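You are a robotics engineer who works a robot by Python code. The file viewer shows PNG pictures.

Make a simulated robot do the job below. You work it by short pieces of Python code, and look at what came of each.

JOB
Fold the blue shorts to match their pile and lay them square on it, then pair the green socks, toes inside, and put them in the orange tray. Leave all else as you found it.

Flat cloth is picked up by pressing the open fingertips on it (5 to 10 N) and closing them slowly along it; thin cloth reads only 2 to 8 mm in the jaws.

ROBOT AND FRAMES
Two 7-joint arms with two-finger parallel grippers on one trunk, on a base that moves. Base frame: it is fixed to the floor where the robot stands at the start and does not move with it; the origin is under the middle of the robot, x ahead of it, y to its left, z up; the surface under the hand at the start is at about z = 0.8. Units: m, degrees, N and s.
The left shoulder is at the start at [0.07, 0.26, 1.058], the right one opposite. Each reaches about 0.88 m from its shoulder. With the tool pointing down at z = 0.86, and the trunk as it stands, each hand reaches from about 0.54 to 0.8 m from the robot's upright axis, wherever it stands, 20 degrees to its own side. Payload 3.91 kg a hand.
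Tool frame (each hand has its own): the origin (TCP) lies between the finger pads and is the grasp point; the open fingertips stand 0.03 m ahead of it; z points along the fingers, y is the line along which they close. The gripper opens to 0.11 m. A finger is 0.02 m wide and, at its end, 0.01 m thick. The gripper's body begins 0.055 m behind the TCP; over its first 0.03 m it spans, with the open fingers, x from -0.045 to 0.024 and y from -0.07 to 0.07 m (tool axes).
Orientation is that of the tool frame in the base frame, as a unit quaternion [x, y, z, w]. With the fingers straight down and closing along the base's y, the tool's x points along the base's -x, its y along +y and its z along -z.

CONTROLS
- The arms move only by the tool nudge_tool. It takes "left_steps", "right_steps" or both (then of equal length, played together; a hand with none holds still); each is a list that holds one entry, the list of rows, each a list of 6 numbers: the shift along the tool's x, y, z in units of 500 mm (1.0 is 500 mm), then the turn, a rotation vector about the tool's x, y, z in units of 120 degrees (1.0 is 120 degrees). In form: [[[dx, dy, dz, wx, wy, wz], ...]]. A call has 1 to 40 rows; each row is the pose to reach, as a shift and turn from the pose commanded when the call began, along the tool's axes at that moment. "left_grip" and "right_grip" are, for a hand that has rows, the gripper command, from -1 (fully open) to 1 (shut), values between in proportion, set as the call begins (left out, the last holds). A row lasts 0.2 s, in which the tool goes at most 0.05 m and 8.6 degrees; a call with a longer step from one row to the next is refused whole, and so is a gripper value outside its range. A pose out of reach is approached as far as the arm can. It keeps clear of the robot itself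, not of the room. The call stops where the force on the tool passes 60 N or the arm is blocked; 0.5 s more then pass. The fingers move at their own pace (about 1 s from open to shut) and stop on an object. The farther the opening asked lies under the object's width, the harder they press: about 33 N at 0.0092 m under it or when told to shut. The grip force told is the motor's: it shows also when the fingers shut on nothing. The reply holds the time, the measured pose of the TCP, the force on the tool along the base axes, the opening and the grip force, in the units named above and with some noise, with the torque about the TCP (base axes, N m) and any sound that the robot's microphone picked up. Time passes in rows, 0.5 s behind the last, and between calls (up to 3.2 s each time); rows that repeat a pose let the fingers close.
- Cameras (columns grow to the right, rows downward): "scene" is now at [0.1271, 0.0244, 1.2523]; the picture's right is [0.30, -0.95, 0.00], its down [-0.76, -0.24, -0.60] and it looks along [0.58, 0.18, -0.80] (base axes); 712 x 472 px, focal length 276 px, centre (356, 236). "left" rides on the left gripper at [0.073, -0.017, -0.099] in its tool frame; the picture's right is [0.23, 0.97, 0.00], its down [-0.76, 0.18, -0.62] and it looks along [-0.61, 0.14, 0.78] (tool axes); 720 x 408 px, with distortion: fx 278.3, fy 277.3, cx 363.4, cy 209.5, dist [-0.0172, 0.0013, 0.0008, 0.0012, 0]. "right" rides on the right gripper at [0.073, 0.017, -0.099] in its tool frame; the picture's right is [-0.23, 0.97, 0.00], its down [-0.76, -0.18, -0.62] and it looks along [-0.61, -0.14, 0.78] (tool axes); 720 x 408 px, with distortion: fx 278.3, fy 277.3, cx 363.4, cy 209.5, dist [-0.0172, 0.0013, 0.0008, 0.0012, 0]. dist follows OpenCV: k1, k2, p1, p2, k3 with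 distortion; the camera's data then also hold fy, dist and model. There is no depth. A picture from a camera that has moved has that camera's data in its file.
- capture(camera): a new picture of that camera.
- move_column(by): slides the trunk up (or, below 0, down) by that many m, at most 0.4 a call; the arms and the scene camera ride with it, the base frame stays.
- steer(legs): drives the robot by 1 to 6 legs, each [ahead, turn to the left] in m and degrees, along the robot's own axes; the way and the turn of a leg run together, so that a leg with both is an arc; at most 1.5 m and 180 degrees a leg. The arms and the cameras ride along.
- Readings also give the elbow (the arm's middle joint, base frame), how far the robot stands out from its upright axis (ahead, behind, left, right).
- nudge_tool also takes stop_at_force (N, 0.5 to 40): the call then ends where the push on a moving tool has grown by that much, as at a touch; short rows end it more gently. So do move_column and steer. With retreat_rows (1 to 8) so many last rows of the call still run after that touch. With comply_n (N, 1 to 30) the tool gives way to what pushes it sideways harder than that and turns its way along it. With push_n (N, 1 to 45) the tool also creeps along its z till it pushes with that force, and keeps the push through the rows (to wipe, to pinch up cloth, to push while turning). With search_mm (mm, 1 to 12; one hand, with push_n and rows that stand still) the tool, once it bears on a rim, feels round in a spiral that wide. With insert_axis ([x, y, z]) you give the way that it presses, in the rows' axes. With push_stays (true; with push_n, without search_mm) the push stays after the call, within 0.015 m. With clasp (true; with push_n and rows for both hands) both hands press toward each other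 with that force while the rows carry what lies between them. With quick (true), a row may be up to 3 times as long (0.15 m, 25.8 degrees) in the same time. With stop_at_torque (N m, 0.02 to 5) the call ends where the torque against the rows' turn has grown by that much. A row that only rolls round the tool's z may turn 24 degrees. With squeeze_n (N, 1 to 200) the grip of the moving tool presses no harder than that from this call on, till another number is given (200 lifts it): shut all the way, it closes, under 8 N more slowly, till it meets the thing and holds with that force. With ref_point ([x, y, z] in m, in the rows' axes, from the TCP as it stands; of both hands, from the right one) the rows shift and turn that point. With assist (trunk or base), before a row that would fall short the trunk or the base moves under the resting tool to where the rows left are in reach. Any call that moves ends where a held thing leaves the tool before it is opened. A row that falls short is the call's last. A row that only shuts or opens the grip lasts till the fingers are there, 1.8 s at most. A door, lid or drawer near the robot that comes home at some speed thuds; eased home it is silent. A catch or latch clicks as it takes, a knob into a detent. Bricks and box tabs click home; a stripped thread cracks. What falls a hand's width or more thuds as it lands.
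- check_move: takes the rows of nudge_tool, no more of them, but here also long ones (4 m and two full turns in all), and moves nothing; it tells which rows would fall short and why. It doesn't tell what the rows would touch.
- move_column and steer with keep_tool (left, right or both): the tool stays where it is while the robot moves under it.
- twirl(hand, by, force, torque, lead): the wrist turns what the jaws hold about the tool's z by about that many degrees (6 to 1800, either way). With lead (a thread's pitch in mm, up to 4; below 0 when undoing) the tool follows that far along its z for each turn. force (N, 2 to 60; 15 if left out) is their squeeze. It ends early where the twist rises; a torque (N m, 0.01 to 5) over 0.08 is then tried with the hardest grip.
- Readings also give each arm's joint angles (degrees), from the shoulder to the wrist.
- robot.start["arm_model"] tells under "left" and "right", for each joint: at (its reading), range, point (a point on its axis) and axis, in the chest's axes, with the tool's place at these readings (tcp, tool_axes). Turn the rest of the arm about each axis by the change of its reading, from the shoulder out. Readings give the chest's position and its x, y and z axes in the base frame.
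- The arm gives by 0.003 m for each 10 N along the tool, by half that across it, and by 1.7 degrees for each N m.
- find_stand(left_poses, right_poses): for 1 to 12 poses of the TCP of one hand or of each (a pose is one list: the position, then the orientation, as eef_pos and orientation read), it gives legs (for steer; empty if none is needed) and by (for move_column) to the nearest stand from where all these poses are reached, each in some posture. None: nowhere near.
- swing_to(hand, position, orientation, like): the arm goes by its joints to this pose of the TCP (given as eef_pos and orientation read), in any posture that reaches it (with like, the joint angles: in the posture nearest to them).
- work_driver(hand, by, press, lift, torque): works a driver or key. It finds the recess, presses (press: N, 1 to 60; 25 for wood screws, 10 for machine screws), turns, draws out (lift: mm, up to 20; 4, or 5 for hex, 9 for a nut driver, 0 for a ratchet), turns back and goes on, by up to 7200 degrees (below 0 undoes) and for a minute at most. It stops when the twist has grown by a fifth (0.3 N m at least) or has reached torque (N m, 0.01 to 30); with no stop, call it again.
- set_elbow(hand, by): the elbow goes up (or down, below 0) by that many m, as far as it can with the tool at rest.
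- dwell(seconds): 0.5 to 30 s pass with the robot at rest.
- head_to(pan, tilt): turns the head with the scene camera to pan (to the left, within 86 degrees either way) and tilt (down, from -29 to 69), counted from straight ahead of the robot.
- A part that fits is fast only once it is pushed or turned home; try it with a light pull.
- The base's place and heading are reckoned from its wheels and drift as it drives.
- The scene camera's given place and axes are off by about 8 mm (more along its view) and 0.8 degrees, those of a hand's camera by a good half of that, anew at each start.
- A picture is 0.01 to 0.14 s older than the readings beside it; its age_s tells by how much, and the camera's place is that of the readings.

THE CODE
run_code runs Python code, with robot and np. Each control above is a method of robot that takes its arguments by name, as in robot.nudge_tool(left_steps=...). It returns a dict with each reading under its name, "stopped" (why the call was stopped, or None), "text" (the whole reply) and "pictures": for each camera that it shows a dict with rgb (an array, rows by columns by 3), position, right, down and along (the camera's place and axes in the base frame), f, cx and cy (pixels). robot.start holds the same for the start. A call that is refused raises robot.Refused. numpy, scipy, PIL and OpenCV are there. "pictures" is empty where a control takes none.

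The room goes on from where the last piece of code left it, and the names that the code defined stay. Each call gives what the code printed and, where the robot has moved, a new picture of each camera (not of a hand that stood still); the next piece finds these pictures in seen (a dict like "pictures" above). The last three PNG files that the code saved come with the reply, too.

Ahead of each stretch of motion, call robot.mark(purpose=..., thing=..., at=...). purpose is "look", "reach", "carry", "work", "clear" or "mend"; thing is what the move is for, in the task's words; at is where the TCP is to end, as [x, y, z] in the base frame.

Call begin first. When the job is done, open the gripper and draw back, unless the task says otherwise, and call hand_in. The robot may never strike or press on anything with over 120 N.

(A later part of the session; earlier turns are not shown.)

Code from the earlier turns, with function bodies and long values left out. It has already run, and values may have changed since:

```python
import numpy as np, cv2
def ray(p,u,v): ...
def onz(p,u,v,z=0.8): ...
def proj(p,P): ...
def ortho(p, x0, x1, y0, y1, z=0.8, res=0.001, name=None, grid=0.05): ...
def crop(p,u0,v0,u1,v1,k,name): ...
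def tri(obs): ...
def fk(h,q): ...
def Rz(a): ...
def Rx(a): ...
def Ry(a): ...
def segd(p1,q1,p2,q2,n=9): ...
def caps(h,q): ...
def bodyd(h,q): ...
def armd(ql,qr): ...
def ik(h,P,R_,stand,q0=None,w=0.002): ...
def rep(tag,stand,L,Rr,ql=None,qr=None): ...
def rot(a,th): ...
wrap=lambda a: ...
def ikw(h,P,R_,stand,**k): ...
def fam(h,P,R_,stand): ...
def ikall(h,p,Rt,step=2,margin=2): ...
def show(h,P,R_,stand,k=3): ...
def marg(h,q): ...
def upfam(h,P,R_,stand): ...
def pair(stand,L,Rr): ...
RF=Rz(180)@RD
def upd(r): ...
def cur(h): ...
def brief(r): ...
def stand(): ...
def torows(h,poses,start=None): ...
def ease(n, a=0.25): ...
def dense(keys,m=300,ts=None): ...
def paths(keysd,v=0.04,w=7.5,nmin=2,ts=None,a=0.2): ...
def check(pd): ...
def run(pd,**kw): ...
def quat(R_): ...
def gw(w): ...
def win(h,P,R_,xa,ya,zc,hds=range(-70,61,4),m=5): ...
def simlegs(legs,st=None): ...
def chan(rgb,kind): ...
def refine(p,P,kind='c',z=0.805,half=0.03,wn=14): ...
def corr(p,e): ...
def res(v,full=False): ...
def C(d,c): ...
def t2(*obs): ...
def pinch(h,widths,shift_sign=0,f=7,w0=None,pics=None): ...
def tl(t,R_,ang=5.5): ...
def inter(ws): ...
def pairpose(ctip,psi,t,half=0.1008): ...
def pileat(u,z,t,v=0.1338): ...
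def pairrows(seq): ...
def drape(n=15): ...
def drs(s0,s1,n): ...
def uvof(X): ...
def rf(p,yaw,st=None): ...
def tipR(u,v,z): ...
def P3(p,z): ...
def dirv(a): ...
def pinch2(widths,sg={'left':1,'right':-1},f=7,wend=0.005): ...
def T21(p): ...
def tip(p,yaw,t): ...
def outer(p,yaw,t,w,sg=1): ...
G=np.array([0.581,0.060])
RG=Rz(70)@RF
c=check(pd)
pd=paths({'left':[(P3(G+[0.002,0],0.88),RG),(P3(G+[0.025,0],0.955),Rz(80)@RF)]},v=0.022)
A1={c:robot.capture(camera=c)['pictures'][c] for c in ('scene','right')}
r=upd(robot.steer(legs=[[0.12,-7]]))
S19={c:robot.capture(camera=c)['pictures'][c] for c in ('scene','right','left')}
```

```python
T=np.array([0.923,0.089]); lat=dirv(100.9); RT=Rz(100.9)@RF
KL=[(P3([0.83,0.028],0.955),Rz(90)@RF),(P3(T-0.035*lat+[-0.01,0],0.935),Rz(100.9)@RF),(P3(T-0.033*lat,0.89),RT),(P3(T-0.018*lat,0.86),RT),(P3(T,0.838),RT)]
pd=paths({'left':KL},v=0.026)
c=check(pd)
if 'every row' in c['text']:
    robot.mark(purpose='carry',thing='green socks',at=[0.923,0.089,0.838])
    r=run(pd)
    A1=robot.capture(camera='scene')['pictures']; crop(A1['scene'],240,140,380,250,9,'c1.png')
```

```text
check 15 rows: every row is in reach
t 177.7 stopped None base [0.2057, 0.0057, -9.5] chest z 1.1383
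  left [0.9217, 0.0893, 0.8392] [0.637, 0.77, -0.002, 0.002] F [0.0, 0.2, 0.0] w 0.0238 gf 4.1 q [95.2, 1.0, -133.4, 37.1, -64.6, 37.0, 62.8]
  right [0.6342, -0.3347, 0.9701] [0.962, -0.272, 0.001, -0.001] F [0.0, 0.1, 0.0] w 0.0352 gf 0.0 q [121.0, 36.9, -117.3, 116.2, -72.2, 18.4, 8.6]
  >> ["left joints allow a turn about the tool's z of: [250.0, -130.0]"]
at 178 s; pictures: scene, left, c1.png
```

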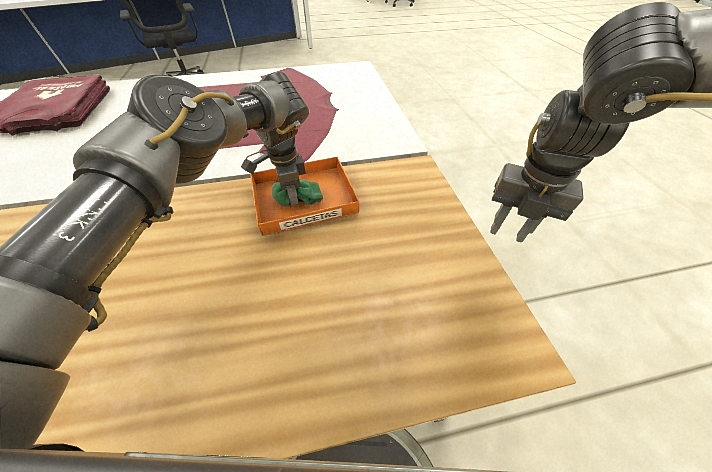

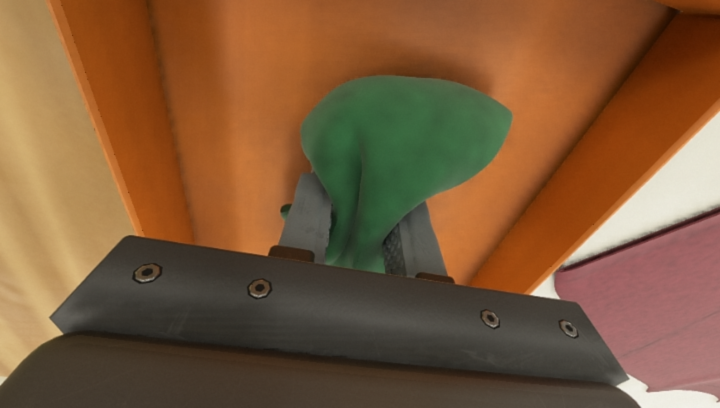

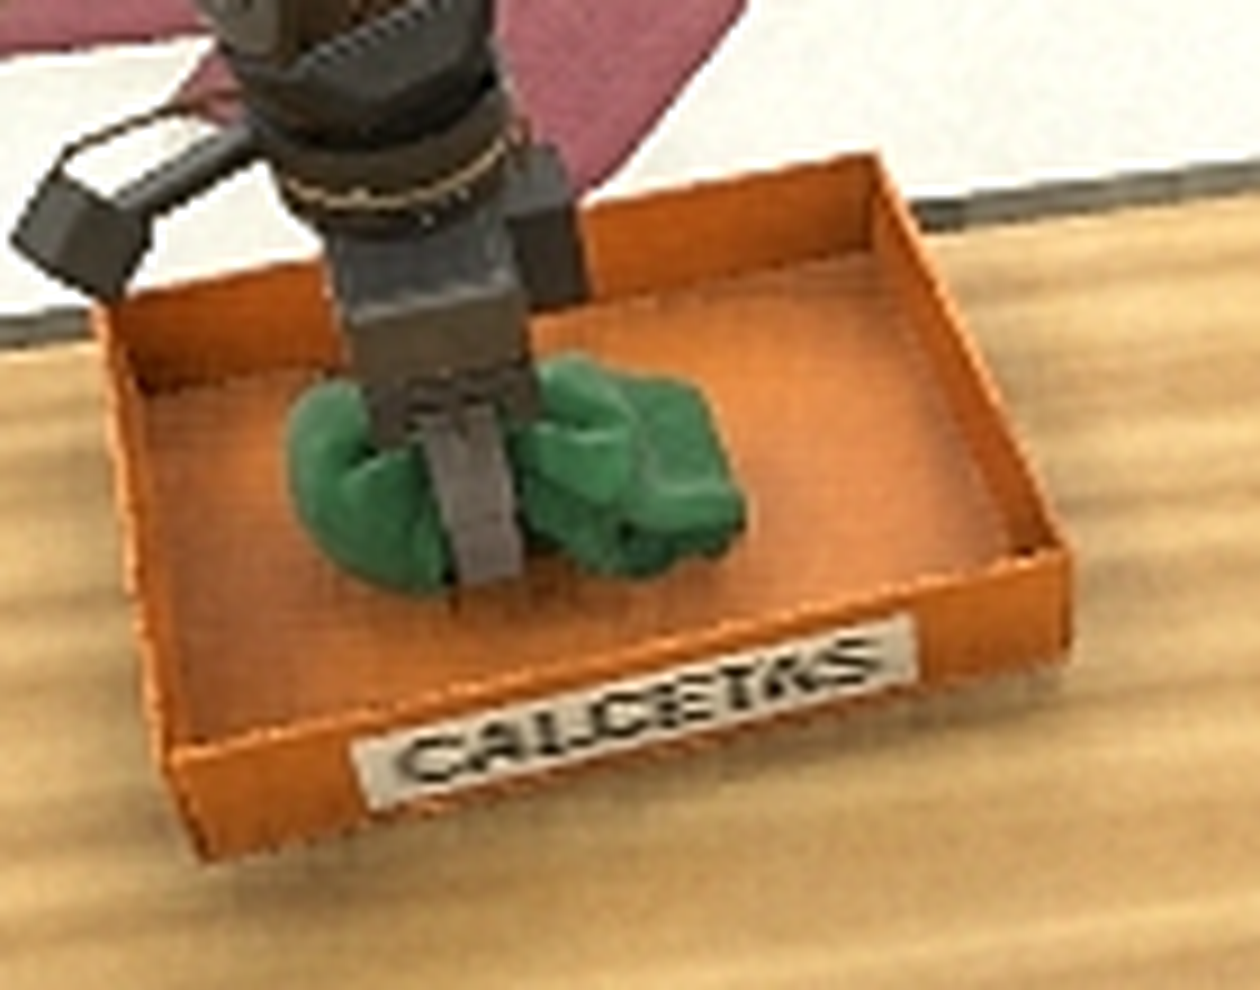

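```python
robot.mark(purpose='clear',thing='green socks',at=[0.91,0.10,0.93])
p0,R0=cur('left')
rows=[(p0,RT)]*4+[(p0+[0,0,0.008],RT),(p0+[0,0,0.03],RT),(p0+[-0.003,0.003,0.058],RT),(p0+[-0.008,0.008,0.08],RT),(p0+[-0.012,0.011,0.091],RT)]
pd={'left':rows}; c=check(pd)
if 'every row' in c['text']:
    r=run(pd,left_grip=-1,squeeze_n=200)
    S20={c:robot.capture(camera=c)['pictures'][c] for c in ('scene','right','left')}
    crop(S20['scene'],240,140,380,250,9,'c1.png'); crop(S20['left'],240,40,520,270,4,'c2.png')
```

```text
check 9 rows: every row is in reach
t 180.4 stopped None base [0.2056, 0.0057, -9.5] chest z 1.1382
  left [0.9099, 0.0997, 0.9308] [0.637, 0.771, 0.002, 0.0] F [-0.1, 0.4, -0.3] w 0.1099 gf 0.0 q [105.5, 5.3, -128.1, 47.2, -72.8, 35.6, 62.2]
  right [0.6342, -0.3348, 0.9701] [0.962, -0.272, 0.001, -0.001] F [0.0, 0.2, 0.2] w 0.0352 gf 0.0 q [121.0, 36.8, -117.3, 116.2, -72.2, 18.4, 8.6]
  >> ["left joints allow a turn about the tool's z of: [250.0, -120.0]"]
at 180 s; pictures: scene, left, c1.png, c2.png
```

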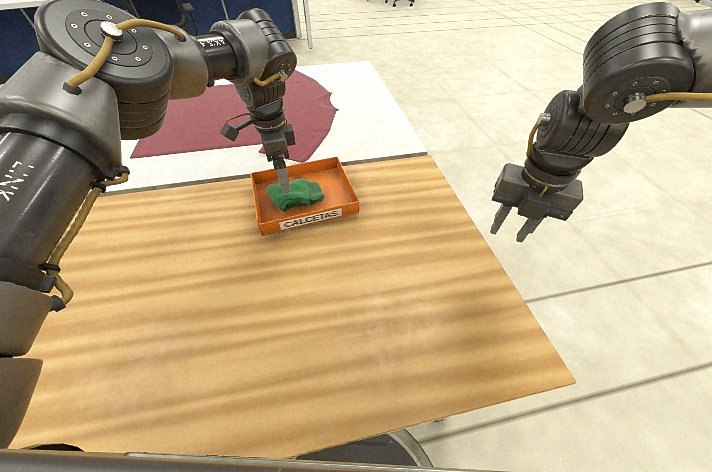

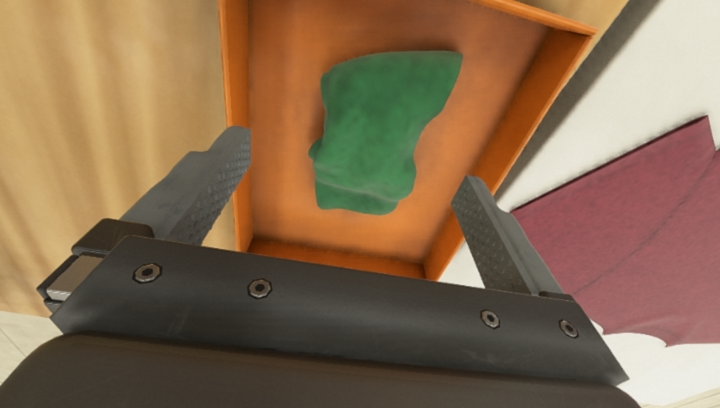

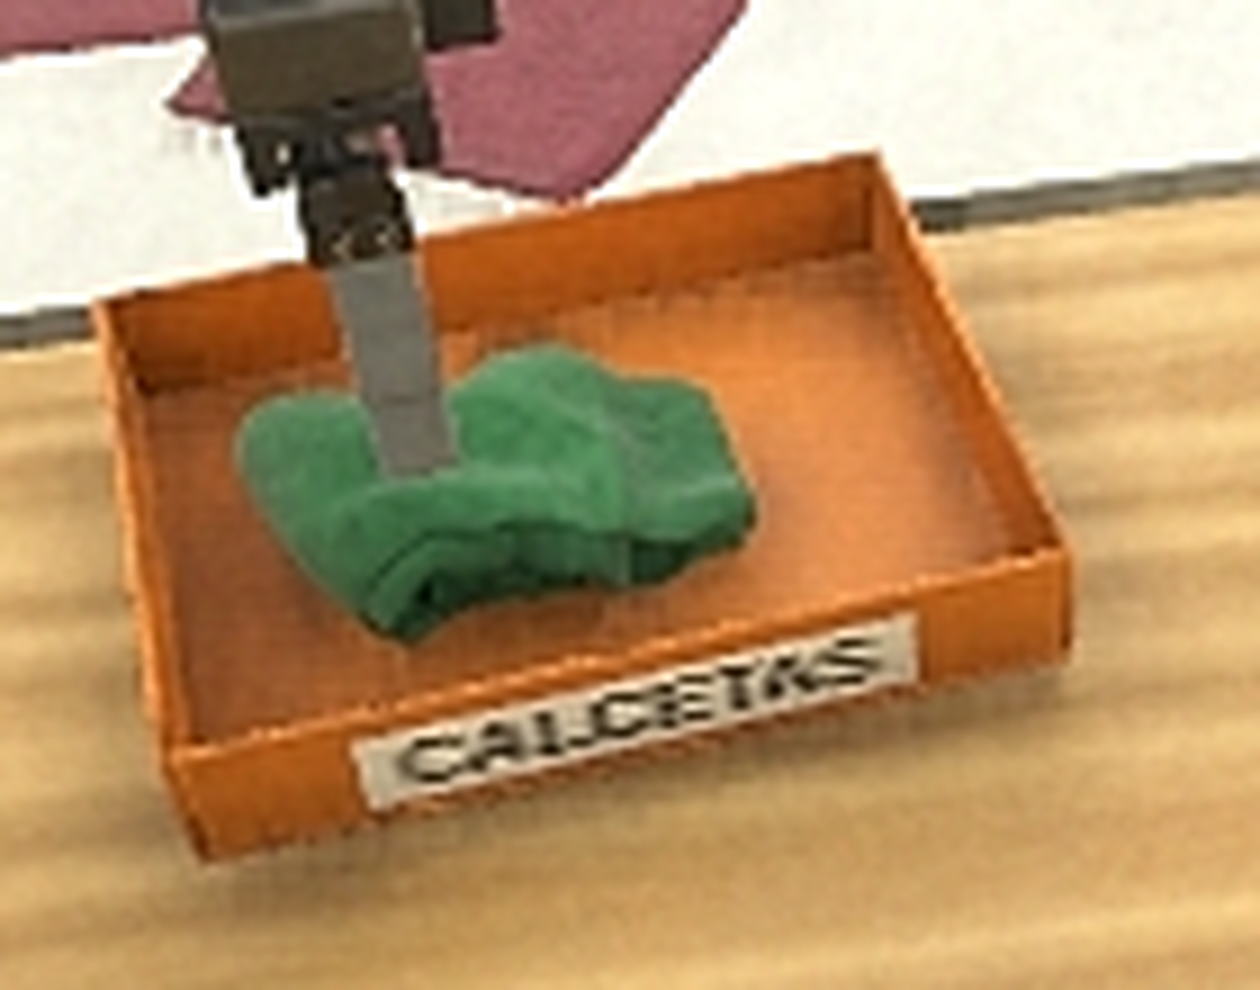

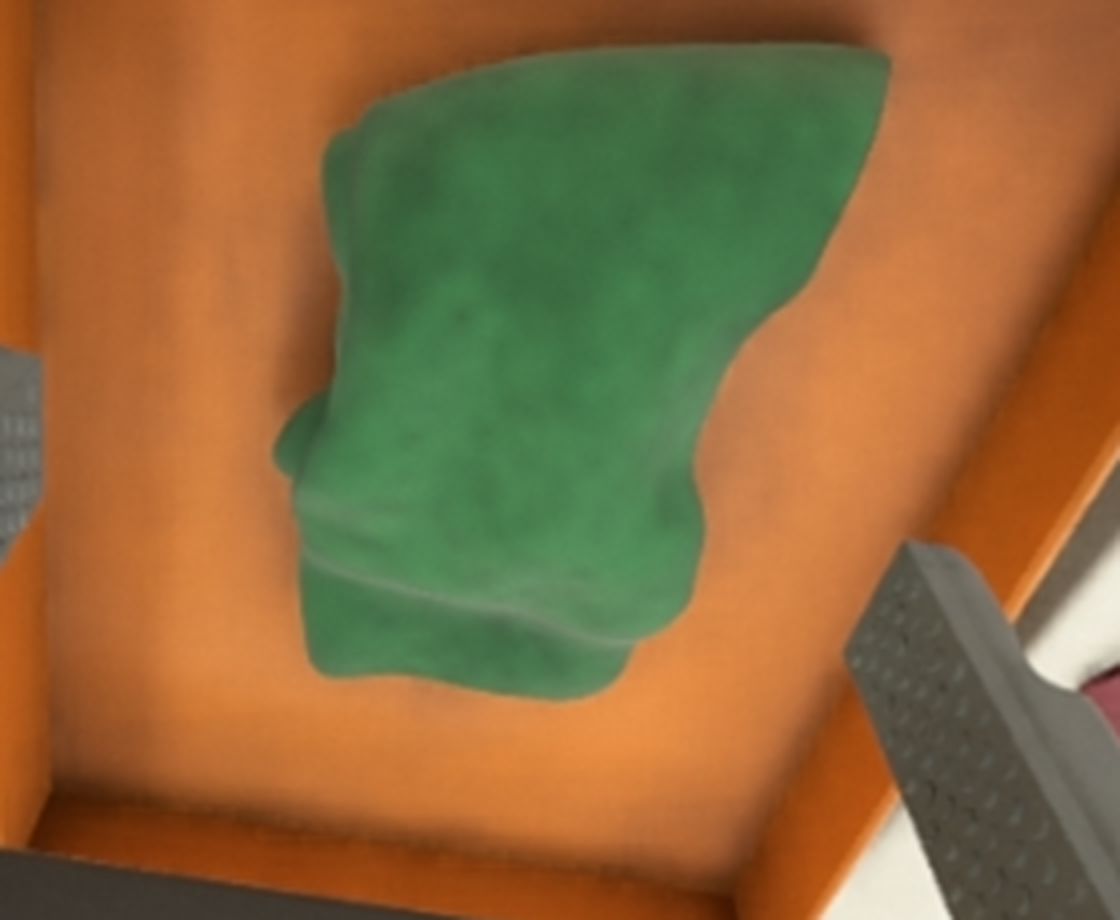

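```python
pl,Rl=cur('left'); pr,Rr=cur('right')
print(pl,np.round(Rl,2)); print(pr,np.round(Rr,2))
import inspect
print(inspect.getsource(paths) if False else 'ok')
pd=paths({'left':[(np.array([0.84,0.17,0.99]),Rl),(np.array([0.74,0.27,1.01]),Rl)],'right':[(pr+np.array([-0.01,0,0.015]),Rr),(pr+np.array([-0.03,0,0.03]),Rr)]})
print({k:len(v) for k,v in pd.items()})
print(check(pd))
```

```text
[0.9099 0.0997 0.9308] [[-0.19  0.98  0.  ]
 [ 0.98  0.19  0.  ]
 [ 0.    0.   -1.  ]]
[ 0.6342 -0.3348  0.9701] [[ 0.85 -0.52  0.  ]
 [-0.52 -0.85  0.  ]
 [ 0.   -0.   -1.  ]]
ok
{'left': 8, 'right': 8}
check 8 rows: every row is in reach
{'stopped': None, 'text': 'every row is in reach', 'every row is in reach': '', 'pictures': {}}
at 180 s; pictures: scene
```

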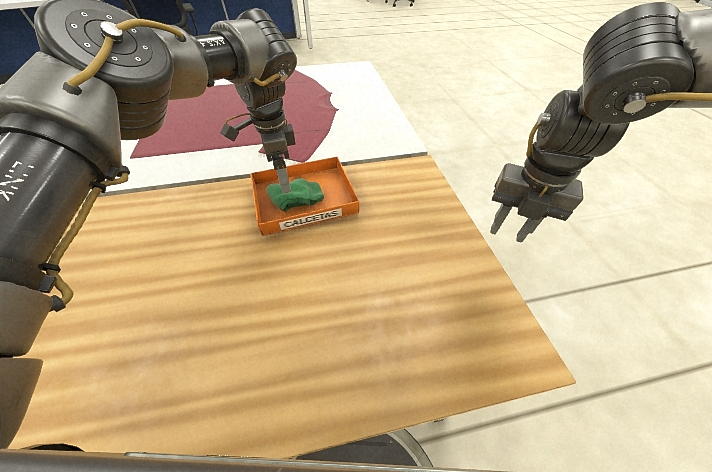

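```python
robot.mark(purpose='clear',thing='green socks in the orange tray',at=[0.74,0.27,1.01])
r=run(pd,left_grip=-1,right_grip=-1)
try: brief(r)
except Exception as e: print(e)
s=robot.capture(camera='scene')
l=robot.capture(camera='left')
crop(s['pictures']['scene'],230,135,390,250,6,'tray_final.png')
```

```text
t 182.4 stopped None base [0.2056, 0.0057, -9.6] chest z 1.1389
  left [0.7395, 0.2696, 1.01] [0.637, 0.771, 0.002, 0.0] F [-0.1, 0.3, -0.3] w 0.1099 gf 0.0 q [130.6, 43.6, -125.6, 111.6, -74.5, 23.9, 82.3]
  right [0.6044, -0.3346, 1.0] [0.962, -0.272, 0.0, -0.001] F [0.1, 0.0, -0.1] w 0.1097 gf 0.2 q [128.1, 38.5, -119.2, 122.7, -70.8, 22.3, 12.6]
  >> ["left joints allow a turn about the tool's z of: [250.0, -90.0]", "right joints allow a turn about the tool's z of: [160.0, -180.0]"]
t 182.4 stopped None base [0.2056, 0.0057, -9.6] chest z 1.1389
  left [0.7395, 0.2696, 1.01] [0.637, 0.771, 0.002, 0.0] F [-0.1, 0.3, -0.3] w 0.1099 gf 0.0 q [130.6, 43.6, -125.6, 111.6, -74.5, 23.9, 82.3]
  right [0.6044, -0.3346, 1.0] [0.962, -0.272, 0.0, -0.001] F [0.1, 0.0, -0.1] w 0.1097 gf 0.2 q [128.1, 38.5, -119.2, 122.7, -70.8, 22.3, 12.6]
  >> ["left joints allow a turn about the tool's z of: [250.0, -90.0]", "right joints allow a turn about the tool's z of: [160.0, -180.0]"]
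at 182 s; pictures: scene, right, left, tray_final.png
```

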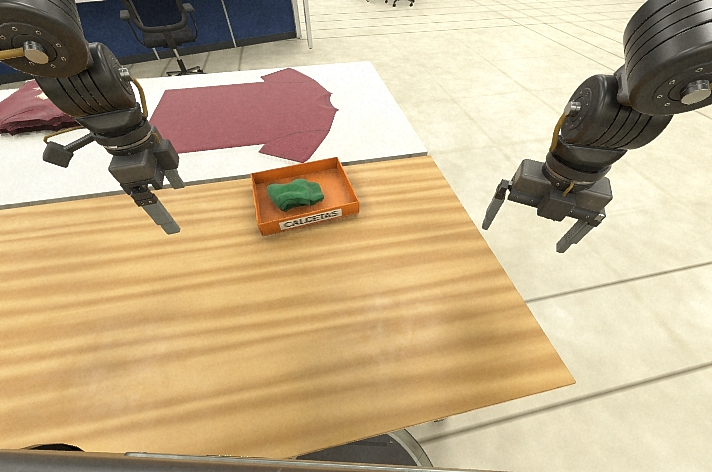

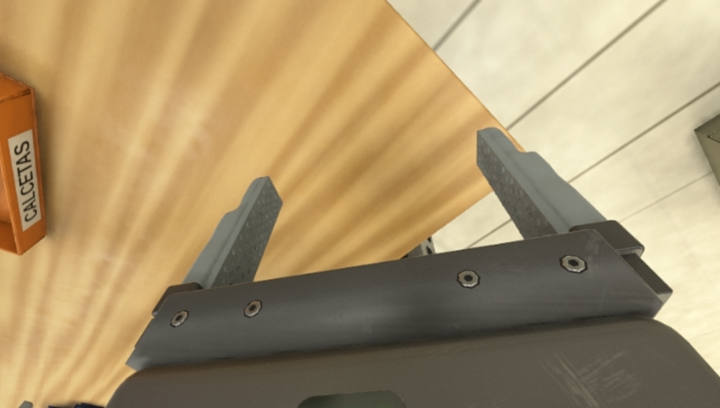

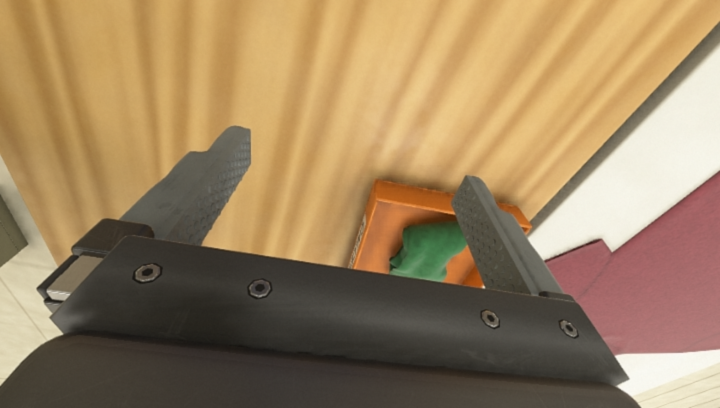

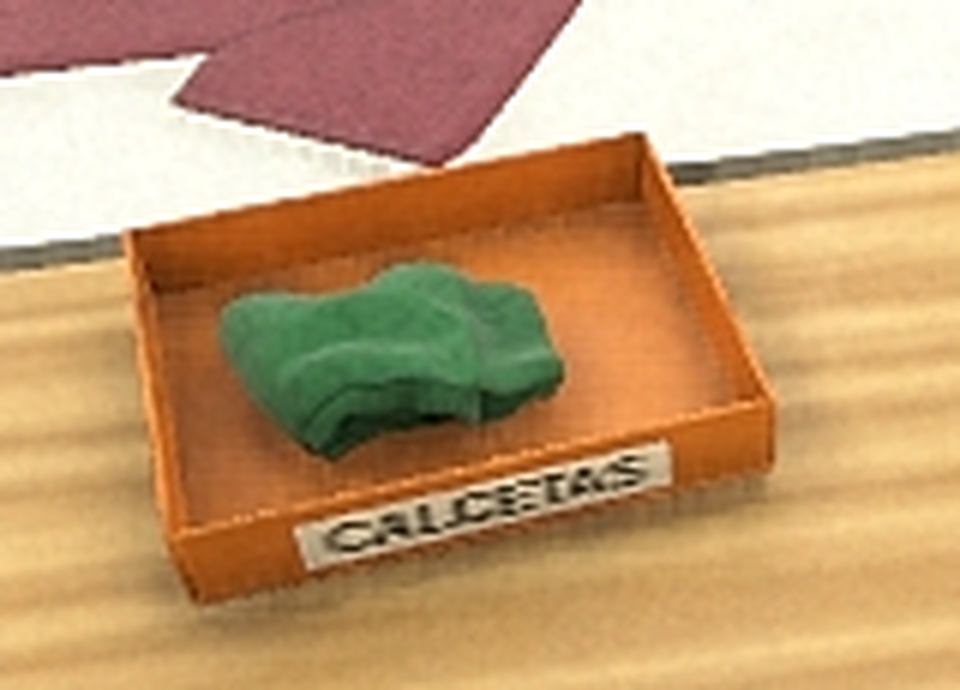

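```python
robot.mark(purpose='look',thing='blue shorts on their pile',at=[0.74,0.27,1.01])
r=robot.head_to(pan=55,tilt=42)
s=robot.capture(camera='scene')
print(s['pictures']['scene']['position'])
```

```text
[0.3194 0.0646 1.3497]
at 184 s; pictures: scene
```

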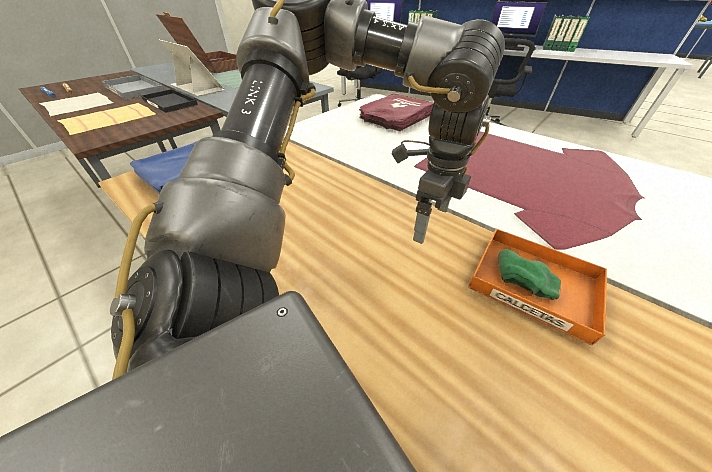

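Request:
hand_in()

```text
Handed in.
```

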